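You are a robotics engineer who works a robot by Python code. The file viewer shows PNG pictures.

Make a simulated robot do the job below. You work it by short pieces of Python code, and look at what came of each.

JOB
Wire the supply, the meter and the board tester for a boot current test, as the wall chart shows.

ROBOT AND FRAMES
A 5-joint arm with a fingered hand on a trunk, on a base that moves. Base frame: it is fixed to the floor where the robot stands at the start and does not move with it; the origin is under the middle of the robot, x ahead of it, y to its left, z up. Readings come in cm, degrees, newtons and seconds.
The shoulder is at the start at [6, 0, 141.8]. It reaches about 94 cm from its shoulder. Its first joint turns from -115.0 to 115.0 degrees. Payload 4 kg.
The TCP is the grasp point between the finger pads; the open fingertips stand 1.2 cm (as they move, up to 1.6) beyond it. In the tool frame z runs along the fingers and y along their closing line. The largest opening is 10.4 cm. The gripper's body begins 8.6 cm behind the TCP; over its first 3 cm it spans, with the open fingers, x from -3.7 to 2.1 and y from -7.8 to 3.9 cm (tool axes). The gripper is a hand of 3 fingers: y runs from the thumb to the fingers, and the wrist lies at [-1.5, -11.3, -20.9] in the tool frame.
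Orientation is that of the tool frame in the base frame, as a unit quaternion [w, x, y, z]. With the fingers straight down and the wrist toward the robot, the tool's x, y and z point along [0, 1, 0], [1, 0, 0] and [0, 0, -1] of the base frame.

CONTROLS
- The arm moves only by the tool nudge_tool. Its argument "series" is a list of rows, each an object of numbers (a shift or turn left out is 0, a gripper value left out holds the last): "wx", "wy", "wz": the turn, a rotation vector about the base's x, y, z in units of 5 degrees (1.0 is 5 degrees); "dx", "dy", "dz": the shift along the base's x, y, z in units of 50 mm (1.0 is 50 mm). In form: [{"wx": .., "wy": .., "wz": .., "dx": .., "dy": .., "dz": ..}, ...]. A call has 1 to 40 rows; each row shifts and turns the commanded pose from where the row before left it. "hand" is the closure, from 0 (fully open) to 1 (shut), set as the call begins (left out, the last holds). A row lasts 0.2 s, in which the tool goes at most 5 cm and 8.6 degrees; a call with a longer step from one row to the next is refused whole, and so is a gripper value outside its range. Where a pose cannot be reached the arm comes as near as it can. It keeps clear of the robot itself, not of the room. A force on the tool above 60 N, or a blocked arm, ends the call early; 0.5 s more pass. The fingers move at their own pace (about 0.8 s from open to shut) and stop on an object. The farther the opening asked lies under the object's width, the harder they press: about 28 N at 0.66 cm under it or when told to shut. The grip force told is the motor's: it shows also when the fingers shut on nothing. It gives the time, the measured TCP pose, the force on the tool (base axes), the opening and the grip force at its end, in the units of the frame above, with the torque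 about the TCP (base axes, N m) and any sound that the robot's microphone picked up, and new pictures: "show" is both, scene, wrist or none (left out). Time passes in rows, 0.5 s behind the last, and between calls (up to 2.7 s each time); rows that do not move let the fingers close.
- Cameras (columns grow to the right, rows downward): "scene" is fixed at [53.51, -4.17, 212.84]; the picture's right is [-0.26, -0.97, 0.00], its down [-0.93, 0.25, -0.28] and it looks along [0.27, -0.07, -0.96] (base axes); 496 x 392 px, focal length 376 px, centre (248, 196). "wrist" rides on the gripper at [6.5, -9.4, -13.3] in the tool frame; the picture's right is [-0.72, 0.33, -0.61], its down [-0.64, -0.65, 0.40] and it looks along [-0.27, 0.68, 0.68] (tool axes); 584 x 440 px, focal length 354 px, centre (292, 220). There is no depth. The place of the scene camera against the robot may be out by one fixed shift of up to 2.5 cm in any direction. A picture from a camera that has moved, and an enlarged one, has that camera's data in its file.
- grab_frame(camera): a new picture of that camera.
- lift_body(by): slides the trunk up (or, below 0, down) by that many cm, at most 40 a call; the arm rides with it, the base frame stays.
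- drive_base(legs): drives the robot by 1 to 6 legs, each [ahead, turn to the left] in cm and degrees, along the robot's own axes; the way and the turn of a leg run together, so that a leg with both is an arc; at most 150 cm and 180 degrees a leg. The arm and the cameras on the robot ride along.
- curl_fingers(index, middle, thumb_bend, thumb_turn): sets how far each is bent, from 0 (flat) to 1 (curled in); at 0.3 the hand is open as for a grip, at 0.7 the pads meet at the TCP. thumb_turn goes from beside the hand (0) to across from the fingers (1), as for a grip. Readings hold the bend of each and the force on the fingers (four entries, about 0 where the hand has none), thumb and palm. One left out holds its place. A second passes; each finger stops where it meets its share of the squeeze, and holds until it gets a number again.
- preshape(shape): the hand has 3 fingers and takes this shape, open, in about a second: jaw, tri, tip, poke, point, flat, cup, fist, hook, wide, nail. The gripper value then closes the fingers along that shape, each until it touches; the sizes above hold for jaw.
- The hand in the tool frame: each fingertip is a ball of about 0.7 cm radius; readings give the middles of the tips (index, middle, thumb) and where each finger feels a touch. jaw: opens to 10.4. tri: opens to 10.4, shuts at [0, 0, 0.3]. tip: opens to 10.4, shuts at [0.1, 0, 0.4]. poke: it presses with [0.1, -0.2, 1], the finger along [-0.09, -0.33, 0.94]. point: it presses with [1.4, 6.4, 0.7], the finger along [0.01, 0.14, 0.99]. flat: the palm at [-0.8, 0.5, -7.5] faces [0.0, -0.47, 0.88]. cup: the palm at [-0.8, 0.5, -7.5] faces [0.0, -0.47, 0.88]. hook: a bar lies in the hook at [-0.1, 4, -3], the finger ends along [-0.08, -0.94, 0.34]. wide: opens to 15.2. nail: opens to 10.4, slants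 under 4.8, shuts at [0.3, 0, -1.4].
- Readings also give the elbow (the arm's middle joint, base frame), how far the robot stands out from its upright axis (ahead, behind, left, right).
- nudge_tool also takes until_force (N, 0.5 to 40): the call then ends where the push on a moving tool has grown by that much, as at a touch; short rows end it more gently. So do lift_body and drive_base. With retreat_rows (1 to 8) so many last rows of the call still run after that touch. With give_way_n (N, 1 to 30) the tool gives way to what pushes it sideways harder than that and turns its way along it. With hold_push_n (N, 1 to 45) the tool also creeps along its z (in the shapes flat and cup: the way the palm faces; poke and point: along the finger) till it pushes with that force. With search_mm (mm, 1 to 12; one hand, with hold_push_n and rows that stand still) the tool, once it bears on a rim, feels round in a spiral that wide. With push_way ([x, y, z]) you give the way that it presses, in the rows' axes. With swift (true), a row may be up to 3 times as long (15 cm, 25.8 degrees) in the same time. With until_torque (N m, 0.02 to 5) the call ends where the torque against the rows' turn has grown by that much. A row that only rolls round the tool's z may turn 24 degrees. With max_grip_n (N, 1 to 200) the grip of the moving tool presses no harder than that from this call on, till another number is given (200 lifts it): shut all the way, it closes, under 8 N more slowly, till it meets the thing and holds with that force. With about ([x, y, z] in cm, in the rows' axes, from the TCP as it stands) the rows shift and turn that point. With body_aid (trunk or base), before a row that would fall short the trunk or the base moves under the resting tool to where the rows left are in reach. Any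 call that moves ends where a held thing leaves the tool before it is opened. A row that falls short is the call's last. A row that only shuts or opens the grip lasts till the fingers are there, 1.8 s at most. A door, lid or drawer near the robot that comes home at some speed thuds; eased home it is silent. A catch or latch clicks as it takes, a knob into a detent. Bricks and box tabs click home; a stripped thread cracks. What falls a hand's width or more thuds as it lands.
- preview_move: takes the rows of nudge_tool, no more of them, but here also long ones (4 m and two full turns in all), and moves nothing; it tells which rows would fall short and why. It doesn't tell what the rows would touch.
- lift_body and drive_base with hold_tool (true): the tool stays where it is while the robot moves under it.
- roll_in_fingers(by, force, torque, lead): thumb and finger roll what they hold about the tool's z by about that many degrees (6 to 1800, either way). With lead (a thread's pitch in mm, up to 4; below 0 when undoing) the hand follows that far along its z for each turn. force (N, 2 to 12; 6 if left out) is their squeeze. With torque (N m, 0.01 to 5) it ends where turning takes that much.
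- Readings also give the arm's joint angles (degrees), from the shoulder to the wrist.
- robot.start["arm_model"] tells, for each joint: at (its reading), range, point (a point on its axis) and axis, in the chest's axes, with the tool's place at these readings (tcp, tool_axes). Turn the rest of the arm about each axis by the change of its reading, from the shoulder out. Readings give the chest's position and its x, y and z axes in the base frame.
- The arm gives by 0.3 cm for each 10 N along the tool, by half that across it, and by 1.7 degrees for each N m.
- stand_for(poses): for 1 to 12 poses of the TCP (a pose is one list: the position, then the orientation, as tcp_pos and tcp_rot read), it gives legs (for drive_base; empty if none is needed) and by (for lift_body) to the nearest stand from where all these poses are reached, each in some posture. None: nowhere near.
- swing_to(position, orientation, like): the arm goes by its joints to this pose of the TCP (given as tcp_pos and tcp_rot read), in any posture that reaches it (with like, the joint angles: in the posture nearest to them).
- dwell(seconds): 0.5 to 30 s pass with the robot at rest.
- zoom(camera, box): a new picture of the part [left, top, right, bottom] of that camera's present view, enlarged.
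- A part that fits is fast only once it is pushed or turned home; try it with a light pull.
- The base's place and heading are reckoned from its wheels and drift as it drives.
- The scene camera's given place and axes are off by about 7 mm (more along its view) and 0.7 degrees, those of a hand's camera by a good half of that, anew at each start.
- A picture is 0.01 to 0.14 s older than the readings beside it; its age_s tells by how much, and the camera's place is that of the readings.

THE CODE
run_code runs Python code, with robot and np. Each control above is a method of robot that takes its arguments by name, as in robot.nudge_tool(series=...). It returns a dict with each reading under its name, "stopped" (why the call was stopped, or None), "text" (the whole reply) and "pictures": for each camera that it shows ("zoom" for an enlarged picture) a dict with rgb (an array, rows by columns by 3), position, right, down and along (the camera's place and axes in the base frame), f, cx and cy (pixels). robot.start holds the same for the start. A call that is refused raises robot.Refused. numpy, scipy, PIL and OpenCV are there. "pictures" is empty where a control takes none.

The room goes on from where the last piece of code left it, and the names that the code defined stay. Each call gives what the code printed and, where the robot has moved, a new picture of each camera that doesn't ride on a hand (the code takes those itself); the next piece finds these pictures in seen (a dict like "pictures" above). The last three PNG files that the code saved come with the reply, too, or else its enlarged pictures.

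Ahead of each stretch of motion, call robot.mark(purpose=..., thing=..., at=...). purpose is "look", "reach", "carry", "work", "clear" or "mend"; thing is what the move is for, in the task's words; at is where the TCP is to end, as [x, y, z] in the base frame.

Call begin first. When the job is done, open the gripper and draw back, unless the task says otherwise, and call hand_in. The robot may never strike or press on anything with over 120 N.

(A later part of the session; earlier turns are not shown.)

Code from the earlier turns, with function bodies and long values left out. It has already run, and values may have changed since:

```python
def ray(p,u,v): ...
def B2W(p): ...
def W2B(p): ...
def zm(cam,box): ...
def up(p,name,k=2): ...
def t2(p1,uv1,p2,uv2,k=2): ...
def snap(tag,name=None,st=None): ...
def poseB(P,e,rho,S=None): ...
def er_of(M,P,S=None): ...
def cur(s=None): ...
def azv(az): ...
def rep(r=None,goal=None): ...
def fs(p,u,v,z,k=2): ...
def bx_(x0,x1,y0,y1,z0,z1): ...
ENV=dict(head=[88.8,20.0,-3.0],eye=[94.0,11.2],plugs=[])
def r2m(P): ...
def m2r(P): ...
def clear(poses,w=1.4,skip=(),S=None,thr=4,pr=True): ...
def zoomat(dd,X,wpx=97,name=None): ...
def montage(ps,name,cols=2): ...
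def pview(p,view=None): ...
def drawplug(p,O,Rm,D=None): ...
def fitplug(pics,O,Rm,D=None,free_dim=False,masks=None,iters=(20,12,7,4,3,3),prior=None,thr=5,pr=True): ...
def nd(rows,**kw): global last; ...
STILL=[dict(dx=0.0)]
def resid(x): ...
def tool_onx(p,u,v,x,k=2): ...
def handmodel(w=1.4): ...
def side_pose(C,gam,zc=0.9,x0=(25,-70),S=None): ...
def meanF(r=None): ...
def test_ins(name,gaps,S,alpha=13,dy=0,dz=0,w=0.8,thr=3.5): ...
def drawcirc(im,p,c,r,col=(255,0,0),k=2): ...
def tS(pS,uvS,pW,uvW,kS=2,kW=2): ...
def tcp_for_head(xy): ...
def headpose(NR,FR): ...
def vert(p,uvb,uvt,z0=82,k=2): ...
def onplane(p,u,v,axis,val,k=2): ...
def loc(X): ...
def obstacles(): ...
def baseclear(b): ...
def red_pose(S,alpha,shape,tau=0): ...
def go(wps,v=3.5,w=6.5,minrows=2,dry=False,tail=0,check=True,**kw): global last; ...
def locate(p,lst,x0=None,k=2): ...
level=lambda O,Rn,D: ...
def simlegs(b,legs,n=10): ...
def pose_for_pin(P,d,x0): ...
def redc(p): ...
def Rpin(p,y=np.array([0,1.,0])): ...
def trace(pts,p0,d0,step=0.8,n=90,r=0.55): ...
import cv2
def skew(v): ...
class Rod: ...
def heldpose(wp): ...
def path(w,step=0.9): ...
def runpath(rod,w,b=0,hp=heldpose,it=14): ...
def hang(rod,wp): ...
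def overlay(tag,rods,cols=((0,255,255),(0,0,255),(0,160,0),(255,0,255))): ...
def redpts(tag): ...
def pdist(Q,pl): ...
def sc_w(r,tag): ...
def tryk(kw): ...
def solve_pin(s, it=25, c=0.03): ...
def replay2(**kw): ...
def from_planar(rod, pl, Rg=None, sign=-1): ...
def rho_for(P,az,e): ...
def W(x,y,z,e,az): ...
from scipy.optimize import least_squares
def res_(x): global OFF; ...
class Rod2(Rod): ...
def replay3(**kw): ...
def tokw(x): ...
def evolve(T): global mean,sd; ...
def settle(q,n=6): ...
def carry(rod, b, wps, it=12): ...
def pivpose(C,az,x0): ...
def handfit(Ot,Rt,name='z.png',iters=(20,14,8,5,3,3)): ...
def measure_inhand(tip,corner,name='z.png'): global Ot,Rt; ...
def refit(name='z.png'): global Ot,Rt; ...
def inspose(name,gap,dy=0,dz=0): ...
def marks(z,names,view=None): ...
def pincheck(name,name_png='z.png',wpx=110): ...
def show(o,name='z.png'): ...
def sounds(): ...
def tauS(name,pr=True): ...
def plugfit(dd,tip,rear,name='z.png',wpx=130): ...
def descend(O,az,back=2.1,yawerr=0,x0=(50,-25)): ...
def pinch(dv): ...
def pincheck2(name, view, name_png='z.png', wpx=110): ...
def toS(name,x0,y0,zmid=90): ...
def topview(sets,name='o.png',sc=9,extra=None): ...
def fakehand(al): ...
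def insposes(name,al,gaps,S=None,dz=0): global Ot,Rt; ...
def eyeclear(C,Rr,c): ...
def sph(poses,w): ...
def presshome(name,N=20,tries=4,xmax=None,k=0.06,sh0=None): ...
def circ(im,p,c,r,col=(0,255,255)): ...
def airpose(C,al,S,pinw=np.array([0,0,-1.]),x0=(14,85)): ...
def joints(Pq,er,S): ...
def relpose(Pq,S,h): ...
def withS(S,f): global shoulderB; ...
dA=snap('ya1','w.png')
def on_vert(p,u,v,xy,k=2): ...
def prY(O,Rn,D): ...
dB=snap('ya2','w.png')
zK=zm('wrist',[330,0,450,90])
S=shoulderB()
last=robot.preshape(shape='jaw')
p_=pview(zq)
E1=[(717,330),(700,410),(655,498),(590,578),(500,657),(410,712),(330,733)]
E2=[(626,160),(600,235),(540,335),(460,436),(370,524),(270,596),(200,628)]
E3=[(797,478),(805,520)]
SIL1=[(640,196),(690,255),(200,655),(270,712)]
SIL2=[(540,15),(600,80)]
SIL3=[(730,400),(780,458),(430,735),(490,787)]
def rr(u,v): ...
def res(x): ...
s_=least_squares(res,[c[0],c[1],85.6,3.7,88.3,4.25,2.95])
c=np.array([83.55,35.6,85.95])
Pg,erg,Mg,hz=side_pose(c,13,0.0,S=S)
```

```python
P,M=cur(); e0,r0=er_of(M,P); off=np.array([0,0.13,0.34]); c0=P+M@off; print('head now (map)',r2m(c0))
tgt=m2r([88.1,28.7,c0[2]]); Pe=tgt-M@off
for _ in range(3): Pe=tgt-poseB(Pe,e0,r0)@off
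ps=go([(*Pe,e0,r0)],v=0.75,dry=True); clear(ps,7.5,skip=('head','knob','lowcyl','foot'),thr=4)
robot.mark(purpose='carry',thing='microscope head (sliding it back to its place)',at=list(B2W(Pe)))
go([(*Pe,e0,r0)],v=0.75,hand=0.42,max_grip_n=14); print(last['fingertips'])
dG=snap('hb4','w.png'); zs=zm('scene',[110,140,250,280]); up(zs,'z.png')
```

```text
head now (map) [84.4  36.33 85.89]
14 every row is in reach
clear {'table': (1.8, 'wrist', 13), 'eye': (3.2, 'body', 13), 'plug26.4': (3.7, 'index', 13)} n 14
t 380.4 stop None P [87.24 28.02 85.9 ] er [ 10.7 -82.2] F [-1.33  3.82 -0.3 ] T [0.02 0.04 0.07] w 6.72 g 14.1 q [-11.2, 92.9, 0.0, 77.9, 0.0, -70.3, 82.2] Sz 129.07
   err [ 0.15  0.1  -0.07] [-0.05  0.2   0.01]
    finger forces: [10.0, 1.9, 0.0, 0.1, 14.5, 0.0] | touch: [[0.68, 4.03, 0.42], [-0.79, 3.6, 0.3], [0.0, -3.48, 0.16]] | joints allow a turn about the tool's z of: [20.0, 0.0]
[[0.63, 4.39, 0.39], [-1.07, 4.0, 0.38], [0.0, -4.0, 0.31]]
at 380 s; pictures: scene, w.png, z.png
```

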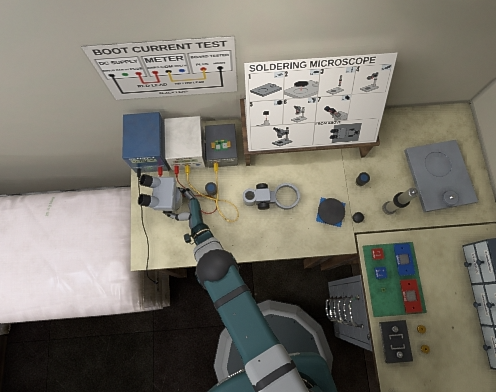

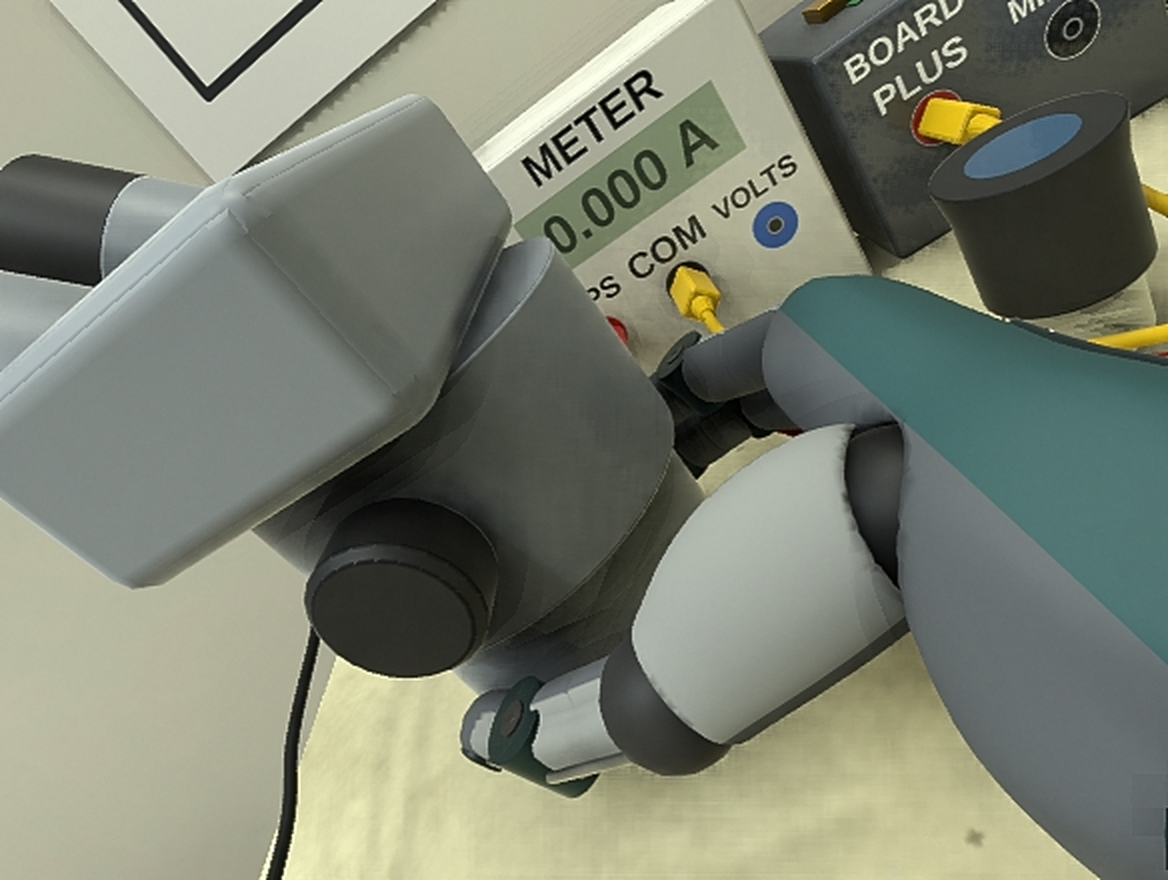

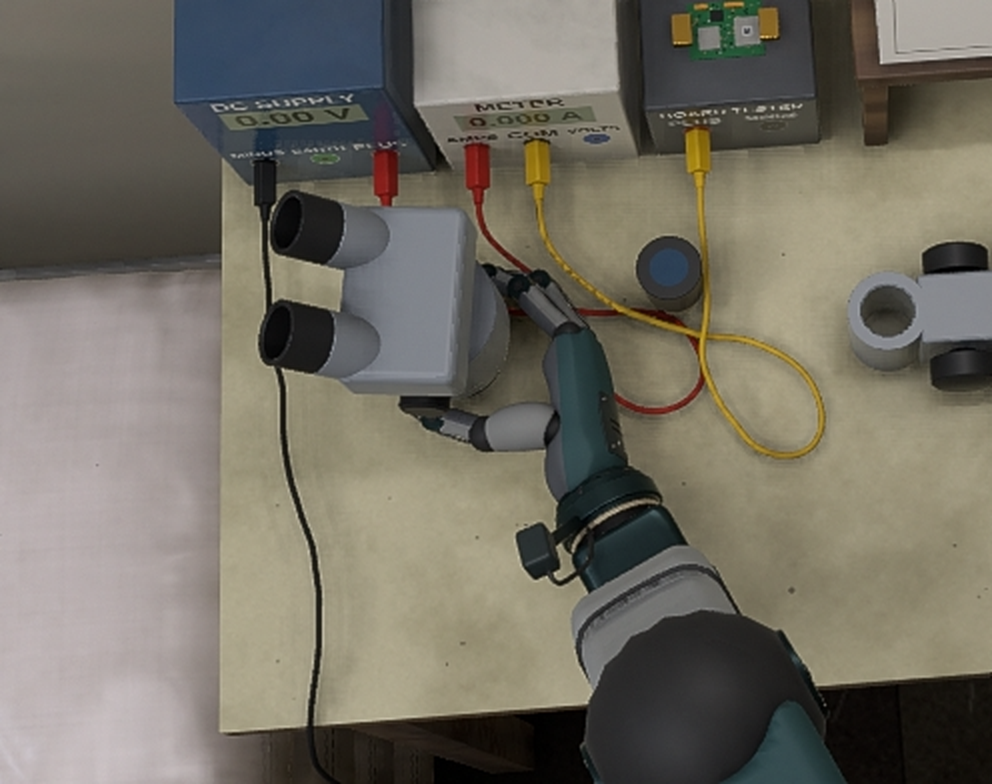

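```python
zh2=zm('scene',[135,155,200,215]); up(zh2,'h.png')
s0=robot.start['pictures']['scene']['rgb']; s1=robot.grab_frame(camera='scene')['pictures']['scene']['rgb']
a=cv2.resize(s0[150:240,125:235],None,fx=6,fy=6,interpolation=cv2.INTER_CUBIC); b=cv2.resize(s1[150:240,125:235],None,fx=6,fy=6,interpolation=cv2.INTER_CUBIC)
montage([a,b],'z.png'); print(zh2['rgb'].shape)
```

```text
(392, 496, 3)
at 380 s; pictures: h.png, z.png
```

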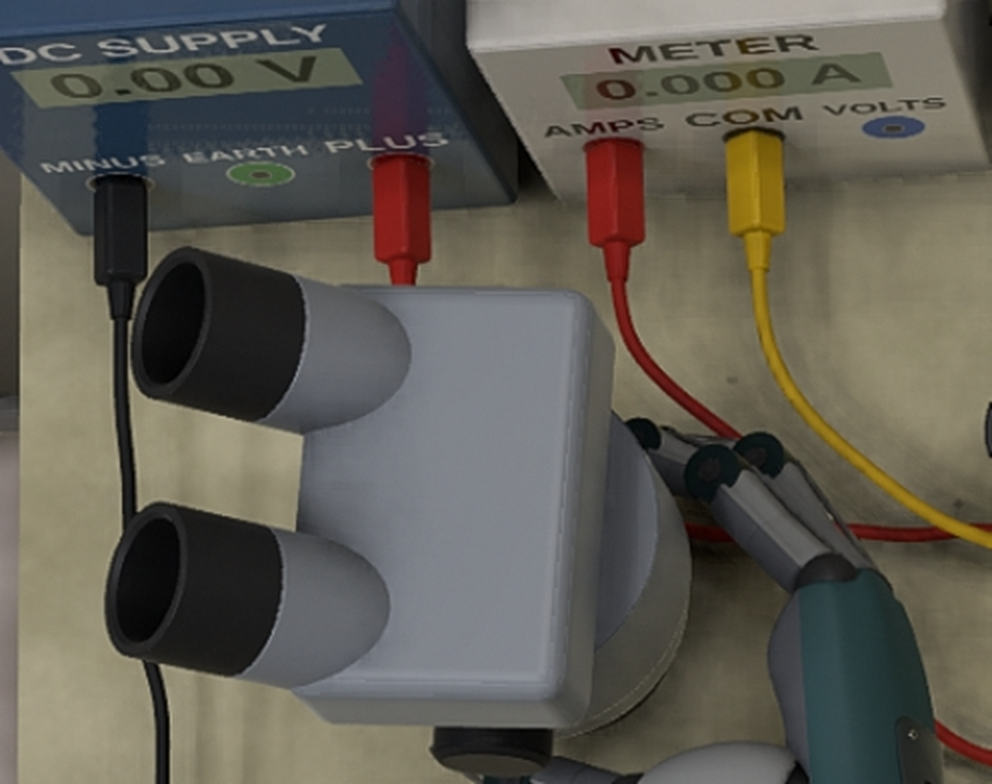

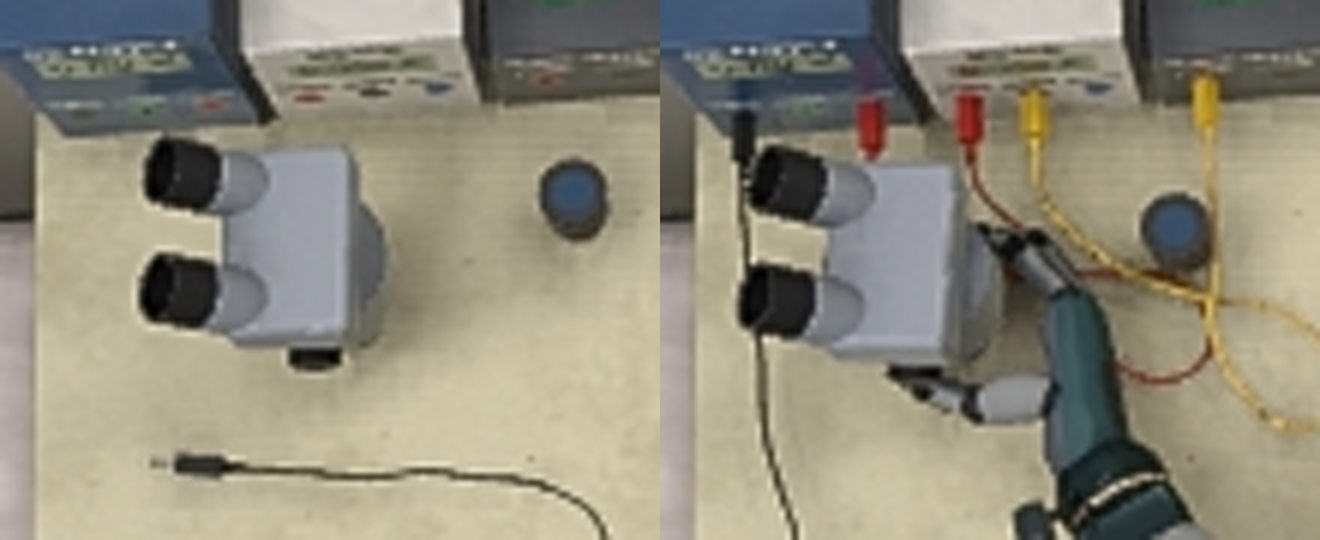

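```python
hp=headpose(fs(zh2,550,685,96.5),fs(zh2,580,296,96.5)); print(hp, r2m(cur()[0]+cur()[1]@np.array([0,0.25,0.3])))
ENV['head']=[float(v) for v in hp]
zKs=zm('scene',[135,255,185,295]); up(zKs,'s.png')
pK=pview(zK)
print(on_vert(pK,345,65,(60.8,38.2)),on_vert(pK,205,8,(60.8,38.2)),on_vert(pK,697,253,(60.8,38.2)))
print(list(obstacles().keys()))
```

```text
[np.float64(88.07), np.float64(28.62), np.float64(-5.5)] [88.34 28.71 85.83]
[61.15 38.04 63.28] [61.24 37.99 61.85] [61.21 38.01 67.04]
['table', 'supply', 'meter', 'tester', 'shelf', 'legL', 'legR', 'poster', 'wall', 'holder', 'post', 'plate', 'eye2', 'stage', 'eye', 'head', 'foot', 'plug39.8', 'plug32.2', 'plug26.4', 'plug22.6', 'plug12.4', 'knob', 'lowcyl']
at 380 s; pictures: s.png
```

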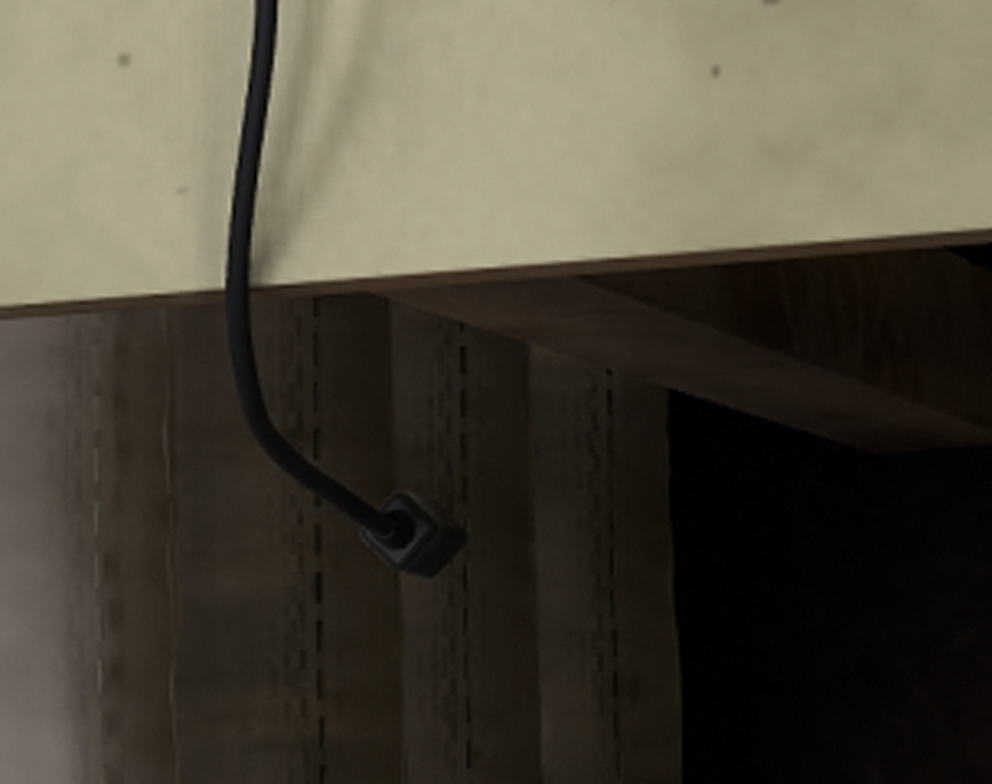

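```python
print([m2r(fs(zKs,401,531,z)).round(2) for z in (64,66,68)])
cc=[m2r(fs(zKs,u,v,66)) for u,v in [(359,535),(403,489),(443,528),(399,573)]]
print([round(np.degrees(np.arctan2(*(cc[(i+1)%4]-cc[i])[1::-1]))) for i in range(4)])
sr=np.array([m2r(fs(zKs,401,531,z)) for z in (60,75)])
xy=m2r(fs(zKs,401,531,66))[:2]
O0=on_vert(pK,345,65,xy); print(O0)
OK_,RK,_=fitplug([pK],O0,Rpin(np.array([0,0,-1.]),azv(130)),prior=prY,thr=3,iters=(14,9,6,4,3,3))
print(OK_,'\n',RK.round(2),'az y',np.degrees(np.arctan2(RK[1,1],RK[0,1])))
show(drawplug(pK,OK_,RK),'z.png')
CK=OK_-RK[:,0]*2.05
for al in (15,17,20):
    Pq,er,Mq=airpose(CK,al,S,pinw=RK[:,0]); print(al,Pq,np.round(er,1),'az y %.0f'%np.degrees(np.arctan2(Mq[1,1],Mq[0,1])),joints(Pq,er,S))
for (u,v) in [(237,290),(248,400),(290,465)]: print([m2r(fs(zKs,u,v,z)).round(1) for z in (82.2,78,74)])
```

```text
[array([61.75, 38.98, 64.  ]), array([61.61, 38.51, 66.  ]), array([61.47, 38.05, 68.  ])]
[-47, -136, 133, 44]
[61.42 38.6  63.23]
fit n 157 med 0.11 inl 1.0 sd [0.04 0.08 0.01 0.86 1.03 0.45]
[61.45 38.62 63.26] 
 [[-0.02 -0.66  0.75]
 [-0.01  0.75  0.66]
 [-1.    0.01 -0.02]] az y 131.4910211547227
15 [62.73 39.24 65.17] [12.8 80.1] az y 108 r 32.5 D 65.2 q2 123 fore -80 q6 -67
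17 [62.73 39.23 65.13] [14.4 78.8] az y 107 r 32.7 D 64.8 q2 121 fore -81 q6 -66
20 [62.72 39.21 65.05] [16.8 76.9] az y 107 r 33.1 D 64.2 q2 119 fore -81 q6 -65
[array([64.8, 37.5, 82.2]), array([65.2, 38.6, 78. ]), array([65.6, 39.6, 74. ])]
[array([62.9, 37.3, 82.2]), array([63.3, 38.4, 78. ]), array([63.6, 39.4, 74. ])]
[array([61.7, 36.6, 82.2]), array([62.1, 37.7, 78. ]), array([62.4, 38.7, 74. ])]
at 380 s; pictures: z.png
```

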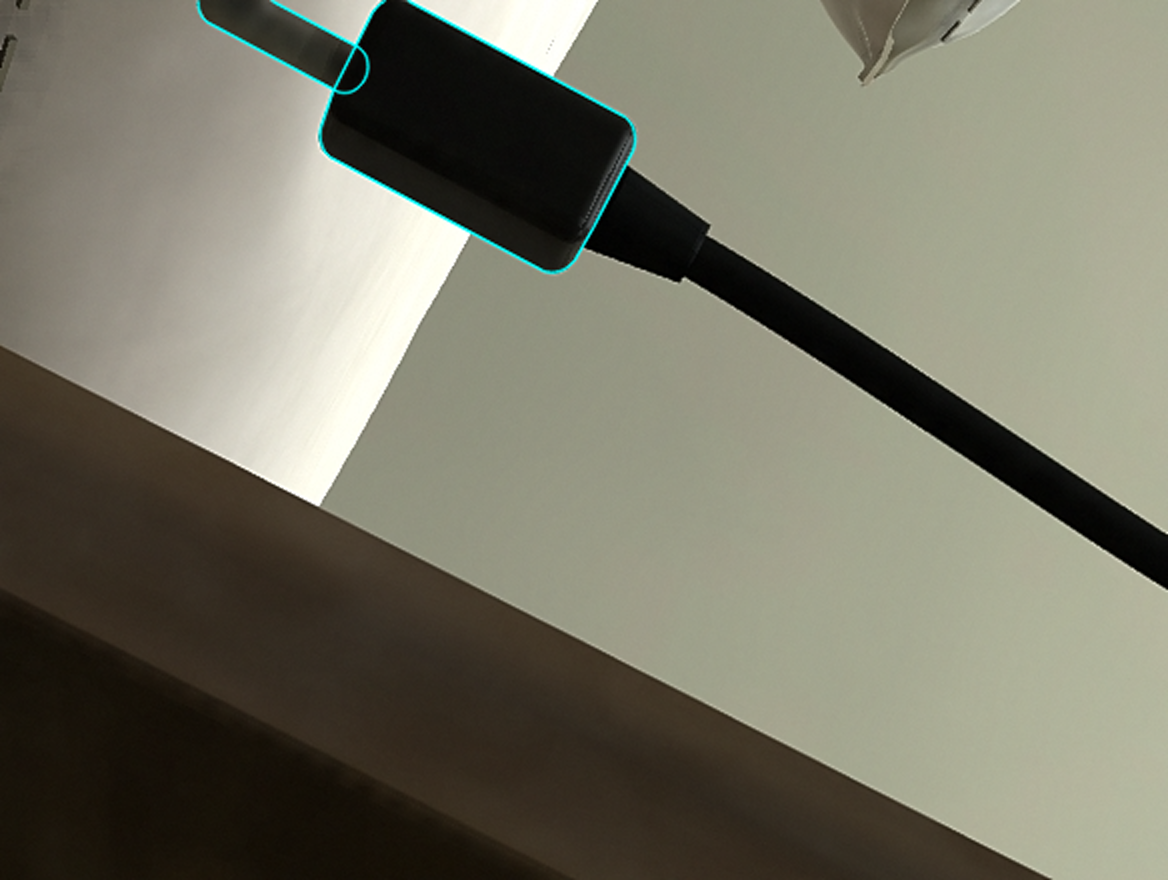

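```python
p1=pview(dA['pic']); p2=pview(dB['pic'])
print('top sack far corner',t2(p1,(447,330),p2,(513,349)))
print('2nd sack far corner',t2(p1,(304,278),p2,(368,291)))
print('small corner',t2(p1,(785,3),p2,(838,15)))
def on_y(p,u,v,y,k=2):
    o,d=ray(p,u/k,v/k); o=W2B(o); d=W2B(d); return (o+d*(y-o[1])/d[1]).round(1)
for uv in [(598,180),(560,260),(660,10)]: print('seam',[on_y(p2,*uv,y) for y in (43.3,46)])
for uv in [(665,205),(735,98),(783,2)]: print('top outline',[on_y(p2,*uv,y) for y in (43.3,48,55,65)])
zq=zm('scene',[0,170,190,340]); up(zq,'s.png')
```

```text
top sack far corner (array([104.27,  47.53,  55.36]), [0.07, 0.07])
2nd sack far corner (array([104.35,  45.8 ,  39.45]), [0.07, 0.07])
small corner (array([ 98.05, 132.47,  71.98]), [0.01, 0.01])
seam [array([77. , 43.3, 59. ]), array([79.2, 46. , 58.5])]
seam [array([85.5, 43.3, 58.1]), array([88.2, 46. , 57.6])]
seam [array([65.1, 43.3, 59.2]), array([66.5, 46. , 58.8])]
top outline [array([76.3, 43.3, 63.9]), array([80. , 48. , 63.6]), array([85.5, 55. , 63.2]), array([93.3, 65. , 62.7])]
top outline [array([67.6, 43.3, 65. ]), array([70.2, 48. , 64.9]), array([74.2, 55. , 64.7]), array([79.8, 65. , 64.5])]
top outline [array([62. , 43.3, 65.1]), array([64., 48., 65.]), array([67. , 55. , 64.8]), array([71.2, 65. , 64.6])]
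at 380 s; pictures: s.png
```

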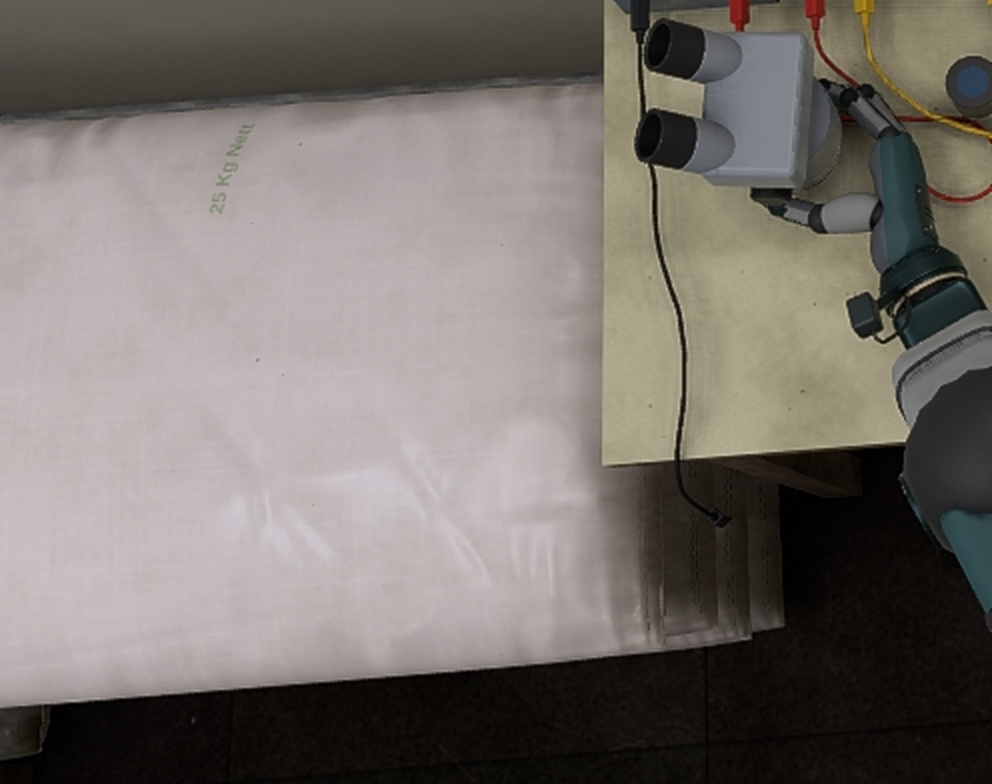

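```python
_obst3=obstacles
def obstacles():
    O=_obst3(); O['sack']=bx_(53,106,45,140,0,65.5); O['benchleg']=bx_(68.3,72.7,37.6,42,0,80); return O
P,M=cur(); e0,r0=er_of(M,P); hz=M[:,2]*[1,1,0]; hz/=np.linalg.norm(hz)
PqK,erK,MqK=airpose(CK,17,S,pinw=RK[:,0])
Wk=[(*(P-hz*4.6+[0,0,0.7]),e0,r0),(78,22.5,91.5,22,-58),(66.5,28.5,92,32,-2),(59.8,35.3,85,22,55),(60.0,38.0,74.5,15.5,77)]
ps=go(Wk,dry=True); clear(ps,8.8,thr=5)
SHAPE='nail'; clear(ps[-1:],10.4,thr=6); clear([(PqK,MqK)],3.5,thr=6); SHAPE='jaw'
cab=np.array([[80,38.7,82.2],[72,37.3,82.2],[64.8,37.5,82.1],[62.9,37.6,80.5],[62.1,38,76],[61.5,38.6,68],[61.45,38.6,61.7]])
cabd=np.concatenate([np.linspace(cab[i],cab[i+1],8) for i in range(len(cab)-1)])
H,N=handmodel(8.8)
print([(float((np.linalg.norm((P_+H[:,:3]@M_.T)[:,None]-cabd[None],axis=2).min(1)-H[:,3]).min().round(1))) for P_,M_ in ps])
for P_,M_ in ps[:6]: print(P_.round(1),{k:v[:2] for k,v in clear([(P_,M_)],8.8,thr=2,pr=False).items()})
```

```text
32 every row is in reach
clear {'table': (1.9, 'wrist', 0), 'eye': (2.9, 'middle', 1), 'head': (0.4, 'index', 0), 'foot': (1.3, 'middle', 0), 'plug26.4': (3.4, 'index', 0), 'plug22.6': (4.0, 'index', 0), 'knob': (1.5, 'thumb', 0), 'lowcyl': (0.3, 'index', 0)} n 32
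clear {'table': (2.1, 'thumb', 0)} n 1
clear {'table': (5.9, 'thumb', 0), 'sack': (1.9, 'index', 0), 'benchleg': (3.0, 'thumb', 0)} n 1
[9.4, 11.2, 12.7, 13.4, 14.0, 14.5, 14.7, 14.8, 14.8, 14.7, 14.6, 14.4, 14.2, 13.5, 12.8, 12.2, 11.7, 11.3, 10.7, 10.1, 9.4, 8.6, 7.9, 7.4, 7.0, 6.6, 6.1, 5.4, 4.8, 4.7, 4.3, 4.1]
[86.8 26.9 86. ] {'table': (1.9, 'wrist'), 'head': (0.4, 'index'), 'foot': (1.3, 'middle'), 'knob': (1.5, 'thumb'), 'lowcyl': (0.3, 'index')}
[85.9 24.8 86.3] {'head': (1.5, 'index'), 'knob': (1.9, 'thumb'), 'lowcyl': (1.2, 'thumb')}
[83.5 23.3 87.7] {'head': (1.8, 'index')}
[81.8 22.9 89.2] {}
[80.4 22.7 90.3] {}
[79.1 22.5 91.2] {}
at 380 s; pictures: scene
```

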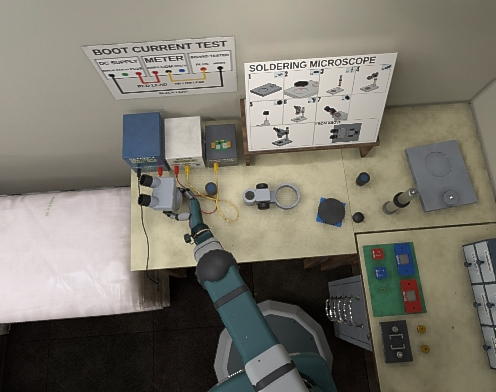

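```python
robot.mark(purpose='clear',thing='microscope head',at=list(B2W(np.array(Wk[0][:3]))))
nd(STILL,hand=0.14)
P,M=cur()
Wk=[(*(P-hz*2.5+[0,0,0.3]),e0,r0),(*(P-hz*5.2+[0,0,0.9]),e0+1,r0+1),(78,21.5,91.5,22,-58),(66.5,28.5,92,32,-2),(59.8,35.3,85,22,55),(59.8,38.0,74.5,15.5,77)]
robot.mark(purpose='reach',thing='free plug of the black lead',at=list(B2W(PqK)))
ps=go(Wk,v=2.8,dry=True); clear(ps,8.9,thr=3)
go(Wk,v=2.8)
dK1=snap('ka1','w.png'); zs=zm('scene',[110,140,250,280]); up(zs,'z.png')
```

```text
t 381.5 stop None P [87.27 27.75 85.88] er [ 10.6 -82. ] F [0.66 0.84 0.1 ] T [ 0.   -0.02  0.02] w 8.76 g 0.1 q [-11.2, 92.9, 0.0, 77.9, 0.0, -70.4, 82.1] Sz 129.07
    mean force: [-0.27, 1.61, -0.17] | finger forces: [0.0, 0.0, 0.1, 0.1, 0.0, 0.1] | joints allow a turn about the tool's z of: [20.0, 0.0]
33 every row is in reach
clear {'table': (1.8, 'wrist', 0), 'eye': (2.6, 'middle', 2), 'head': (0.4, 'index', 0), 'foot': (1.4, 'middle', 0), 'knob': (1.6, 'thumb', 0), 'lowcyl': (0.3, 'index', 0)} n 33
t 389.3 stop None P [59.77 38.09 74.56] er [15.8 77. ] F [-0.27  0.36  0.2 ] T [ 0.   -0.02  0.01] w 8.82 g 0.1 q [-42.9, 101.3, 0.0, 88.5, 0.0, -84.0, -76.9] Sz 129.07
   err [-0.03  0.09  0.06] [-0.24  0.2   0.15]
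    finger forces: [0.0, 0.1, 0.1, 0.1, 0.1, 0.0] | joints allow a turn about the tool's z of: [0.0, -20.0]
at 389 s; pictures: scene, w.png, z.png
```

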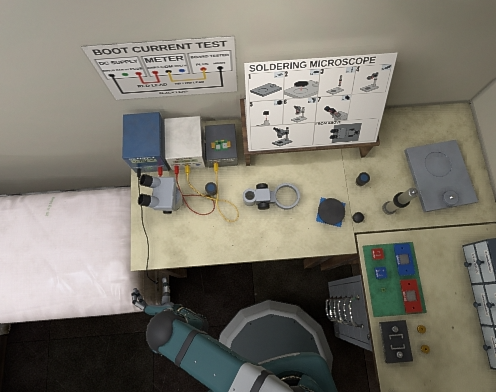

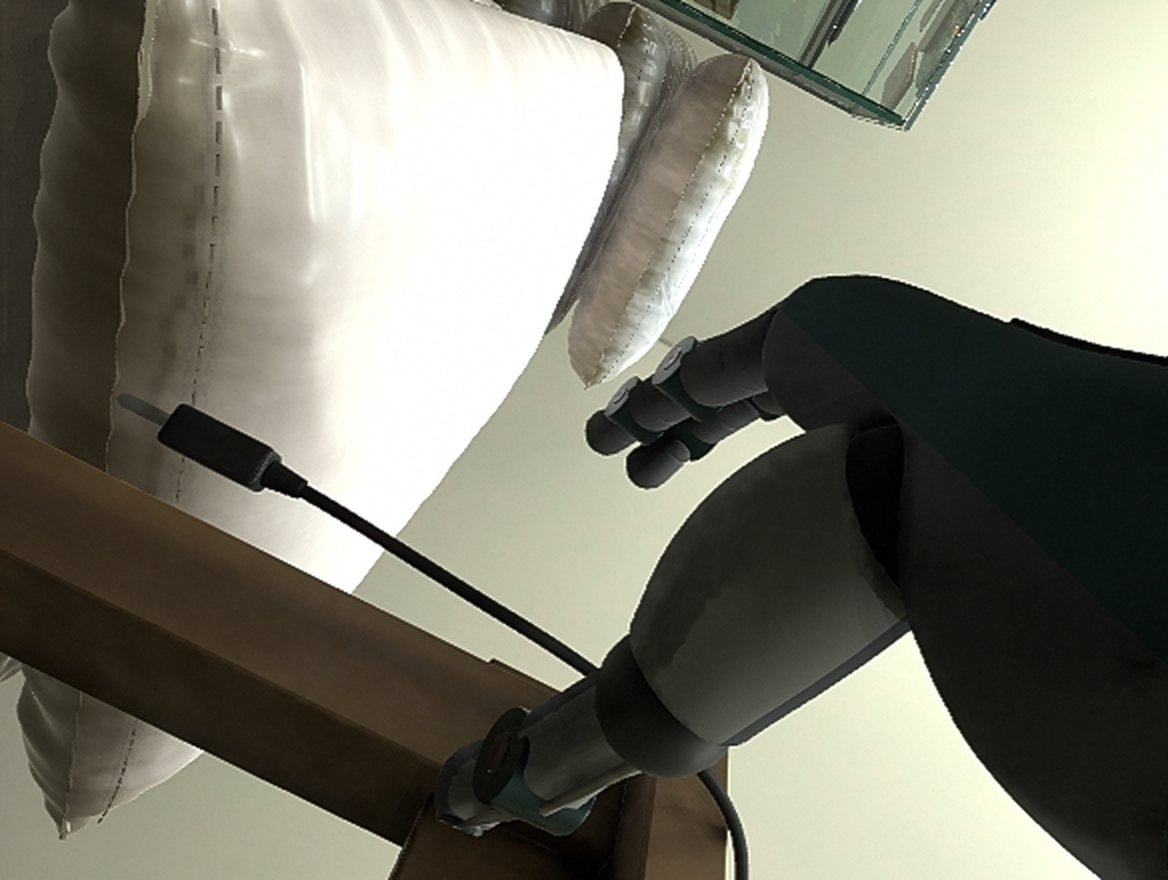

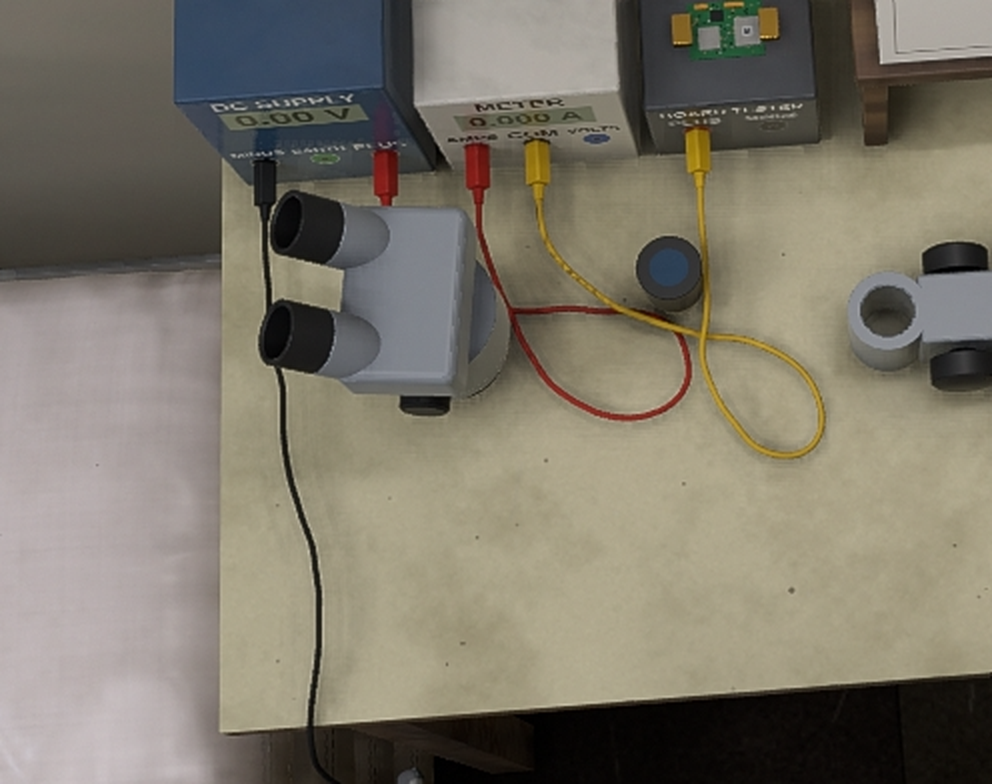

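```python
zK1=zoomat(dK1,CK-[0,0,0.8],wpx=150); pK1=pview(zK1)
O1,R1,_=fitplug([pK1],OK_,RK,thr=3,iters=(16,10,6,4,3,3)); print(O1,R1[:,0].round(3),np.degrees(np.arctan2(R1[1,1],R1[0,1])))
O2,R2,_=fitplug([pK,pK1],O1,R1,thr=3,iters=(10,6,4,3,3)); print(O2,R2[:,0].round(3),np.degrees(np.arctan2(R2[1,1],R2[0,1])))
montage([drawplug(pK1,O1,R1),drawplug(pK1,O2,R2)],'z.png')
```

```text
fit n 218 med 0.41 inl 0.96 sd [0.03 0.03 0.02 0.41 0.6  0.13]
[62.26 39.34 62.82] [-0.19 -0.2  -0.96] 126.48642041855783
fit n 242 med 0.41 inl 0.95 sd [0.01 0.01 0.01 0.33 0.47 0.12]
[62.27 39.35 62.81] [-0.19 -0.19 -0.96] 126.45262270952472
at 389 s; pictures: z.png
```

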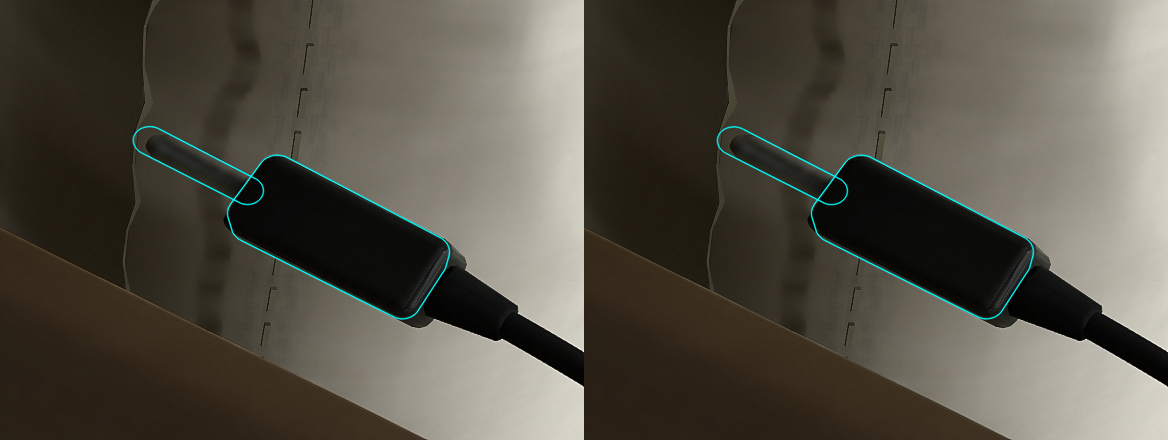

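```python
print(t2(pK,(697,253),pK1,(1016,648)), t2(pK,(199,0),pK1,(292,284)), 'pred boot end',OK_-RK[:,0]*3.85)
Xb=t2(pK,(697,253),pK1,(1016,648))[0]; CK2=CK+(Xb-(OK_-RK[:,0]*3.85))*[1,1,0.5]
assert np.linalg.norm(CK2-CK)<0.6
last=robot.preshape(shape='nail'); SHAPE='nail'; rep()
Pq,er,Mq=airpose(CK2,17.5,S); Pp=Pq-Mq[:,2]*1.1; print(Pq,er,Pp)
go([(*Pp,*er)],v=1.6,tail=1,hand=0.66,max_grip_n=5)
dK2=snap('ka2','w.png'); zK2=zoomat(dK2,CK2-[0,0,1],wpx=170,name='z.png'); print(last['fingertips'])
```

```text
(array([61.65, 38.74, 67.15]), [0.12, 0.12]) (array([61.59, 38.65, 61.73]), [0.08, 0.08]) pred boot end [61.52 38.64 67.11]
t 390.2 stop None P [59.76 38.08 74.56] er [15.8 77. ] F [-0.96  0.23 -0.1 ] T [ 0.02  0.04 -0.02] w 9.59 g 0.1 q [-42.9, 101.3, 0.0, 88.5, 0.0, -84.0, -76.9] Sz 129.07
    finger forces: [0.0, 0.1, 0.1, 0.0, 0.0, 0.1]
[62.85 39.33 65.16] (np.float64(13.896037270162896), np.float64(79.25524877317545)) [61.85 39.01 65.49]
t 392.3 stop None P [61.91 38.93 65.43] er [13.9 79.3] F [ 0.15 -0.28 -0.3 ] T [ 0.    0.03 -0.01] w 3.55 g 0.0 q [-41.5, 120.8, 0.0, 57.8, 0.0, -74.7, -79.2] Sz 129.07
   err [ 0.06 -0.08 -0.06] [-0.02  0.02  0.05]
    finger forces: [0.0, 0.0, 0.0, 0.1, 0.1, 0.0] | joints allow a turn about the tool's z of: [0.0, -20.0]
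[[0.23, 2.46, -1.33], [-0.94, -0.41, -4.7], [0.1, -2.46, -1.48]]
at 392 s; pictures: scene, w.png, z.png
```

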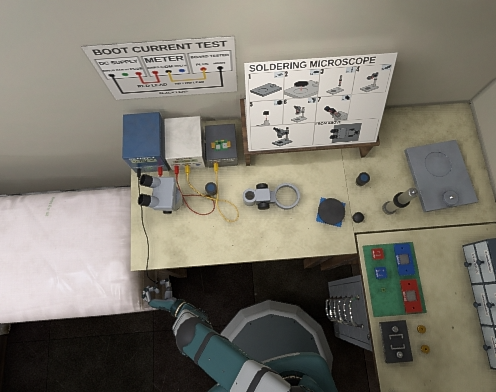

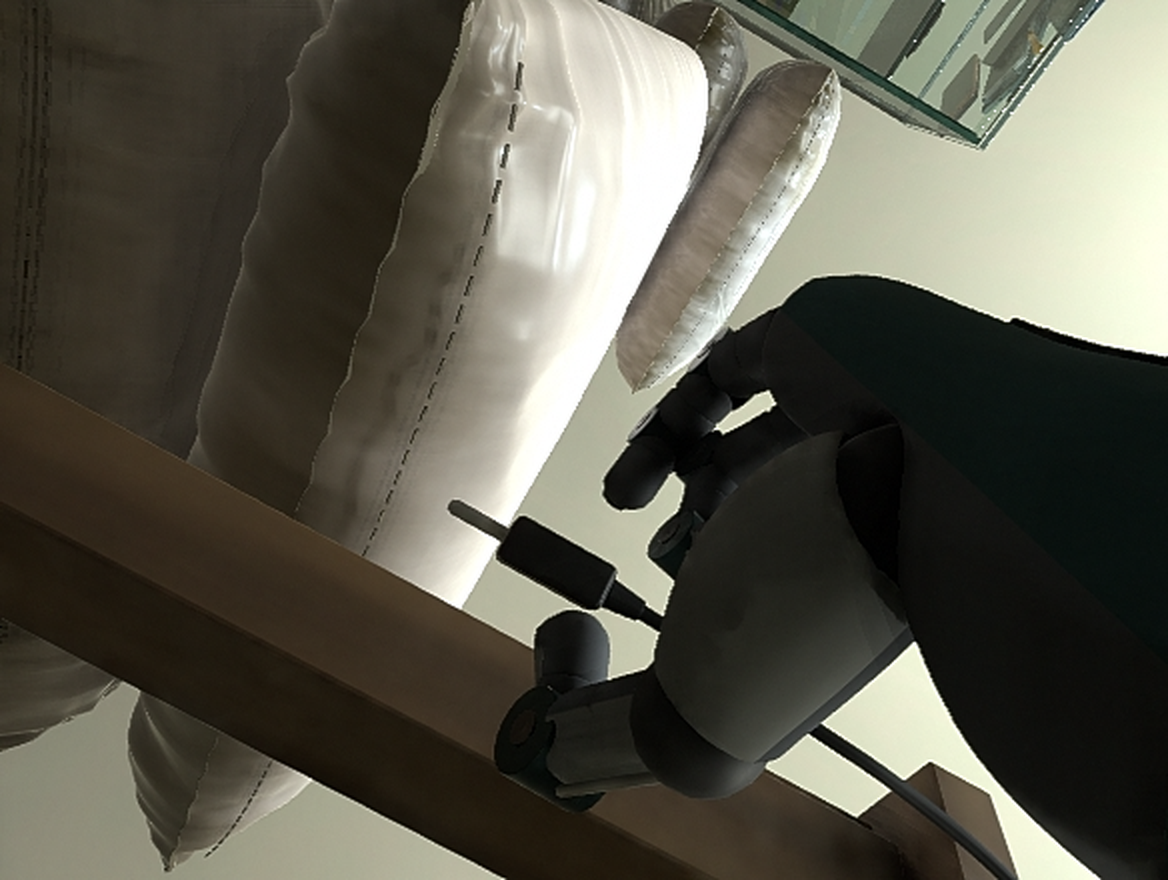

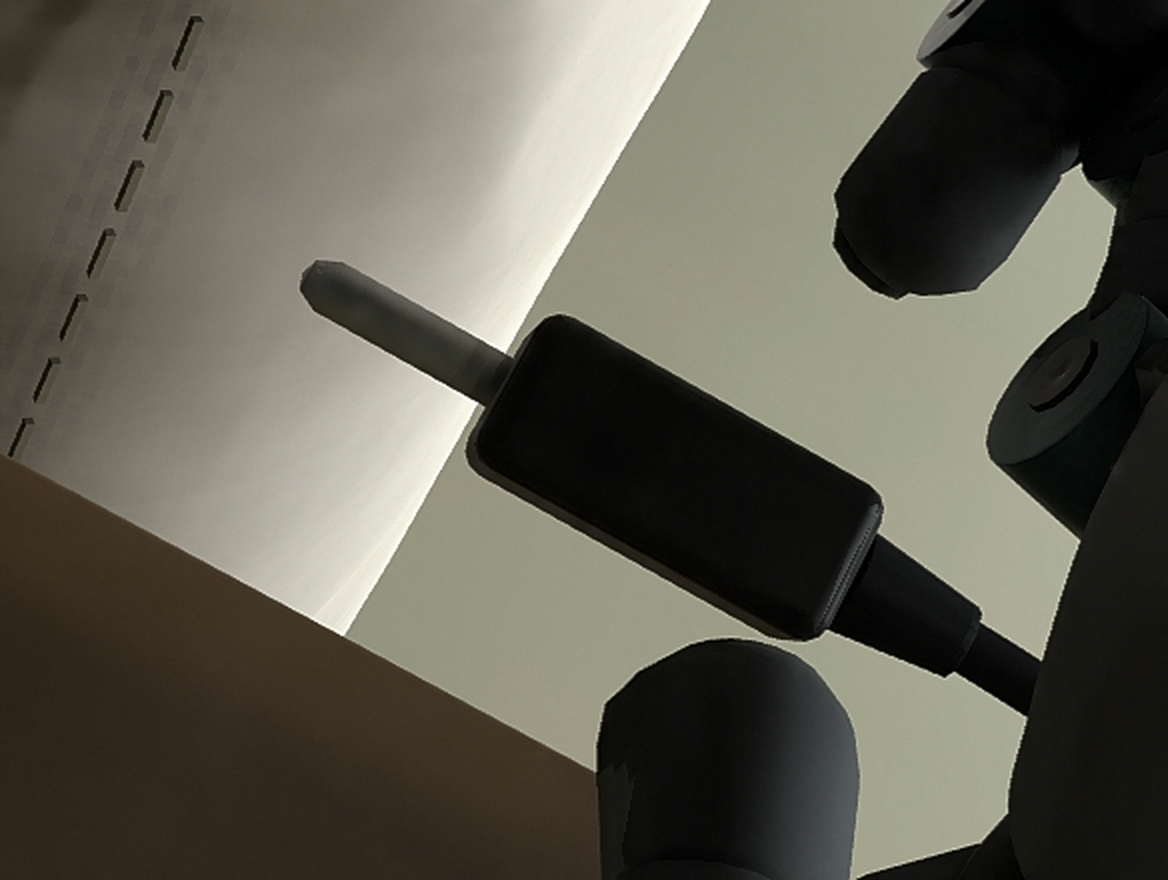

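```python
pK2=pview(zK2)
Xt,e1=t2(pK1,(294,284),pK2,(302,276)); Xb,e2=t2(pK1,(1016,648),pK2,(964,643)); print(Xt,e1,Xb,e2,np.linalg.norm(Xt-Xb))
pin_=(Xt-Xb)/np.linalg.norm(Xt-Xb)
O2,R2,_=fitplug([pK1,pK2],Xt-pin_*1.6,Rpin(pin_,azv(131)),thr=3,iters=(6,4,3,3)); print(O2,R2[:,0].round(3),np.degrees(np.arctan2(R2[1,1],R2[0,1])))
O3,R3,_=fitplug([pK2],O2,R2,thr=3,iters=(6,4,3,3)); print(O3,R3[:,0].round(3),np.degrees(np.arctan2(R3[1,1],R3[0,1])))
montage([drawplug(pK1,O2,R2),drawplug(pK2,O2,R2)],'z.png')
```

```text
[61.57 38.54 61.85] [0.01, 0.01] [61.69 38.65 67.25] [0.01, 0.01] 5.39699643596932
fit n 455 med 0.57 inl 0.96 sd [0.01 0.01 0.   0.22 0.39 0.06]
[61.63 38.62 63.44] [-0.02 -0.01 -1.  ] 133.91577236360482
fit n 231 med 0.13 inl 1.0 sd [0.01 0.02 0.   0.31 0.83 0.11]
[61.59 38.56 63.43] [-0.01  0.   -1.  ] 134.12860726854075
at 392 s; pictures: z.png
```

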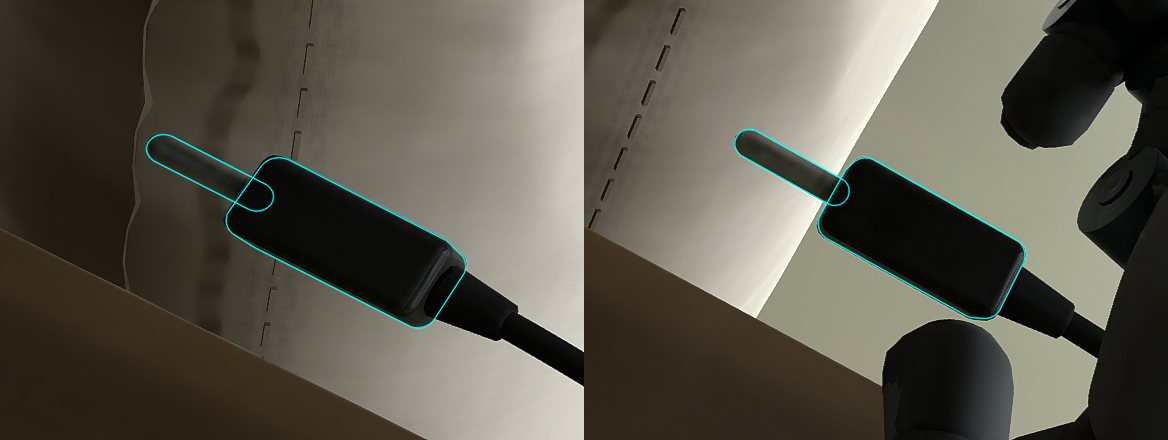

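```python
OKb=(O2+O3)/2; RKb=R2; C=OKb-RKb[:,0]*2.05
Pq,er,Mq=airpose(C,18,S,pinw=RKb[:,0]); Pq=C-Mq@np.array([0.24,-0.12,-1.36]); print(Pq,er)
go([(*Pq,*er)],v=0.5,tail=1)
P,M=cur(); g=M.T@(C-P); print('grip point in tool',g)
assert abs(g[2]+1.38)<0.22 and abs(g[1]+0.12)<0.4
nd(STILL*3,hand=1,max_grip_n=5); print(last['fingertips'])
zg=zm('wrist',[215,215,360,350]); up(zg,'z.png')
```

```text
[62.93 39.13 65.26] (np.float64(15.752718374206863), np.float64(78.33604315917232))
t 393.8 stop None P [62.82 39.32 65.23] er [15.5 78.2] F [ 0.37 -0.34 -0.6 ] T [-0.    0.01  0.02] w 3.54 g 0.2 q [-40.8, 119.9, 0.0, 57.5, 0.0, -72.0, -78.2] Sz 129.07
   err [-0.11  0.18 -0.03] [ 0.23 -0.02  0.07]
    finger forces: [0.0, 0.1, 0.0, 0.0, 0.0, 0.1] | joints allow a turn about the tool's z of: [0.0, -20.0]
grip point in tool [ 0.2  -0.33 -1.32]
t 395.8 stop None P [62.82 39.31 65.23] er [15.5 78.2] F [ 0.06 -0.29  0.3 ] T [0.   0.   0.03] w 0.65 g 4.8 q [-40.8, 119.9, 0.0, 57.5, 0.0, -72.0, -78.2] Sz 129.07
    mean force: [0.03, -0.04, -0.11] | finger forces: [5.3, 0.0, 0.0, 0.0, 5.2, 0.0] | touch: [[0.29, 0.47, -1.21], -, [0.33, -0.83, -1.54]] | joints allow a turn about the tool's z of: [0.0, -20.0]
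[[0.4, 0.91, -1.29], [-0.93, -0.33, -5.43], [0.3, -1.4, -1.51]]
at 396 s; pictures: scene, z.png
```

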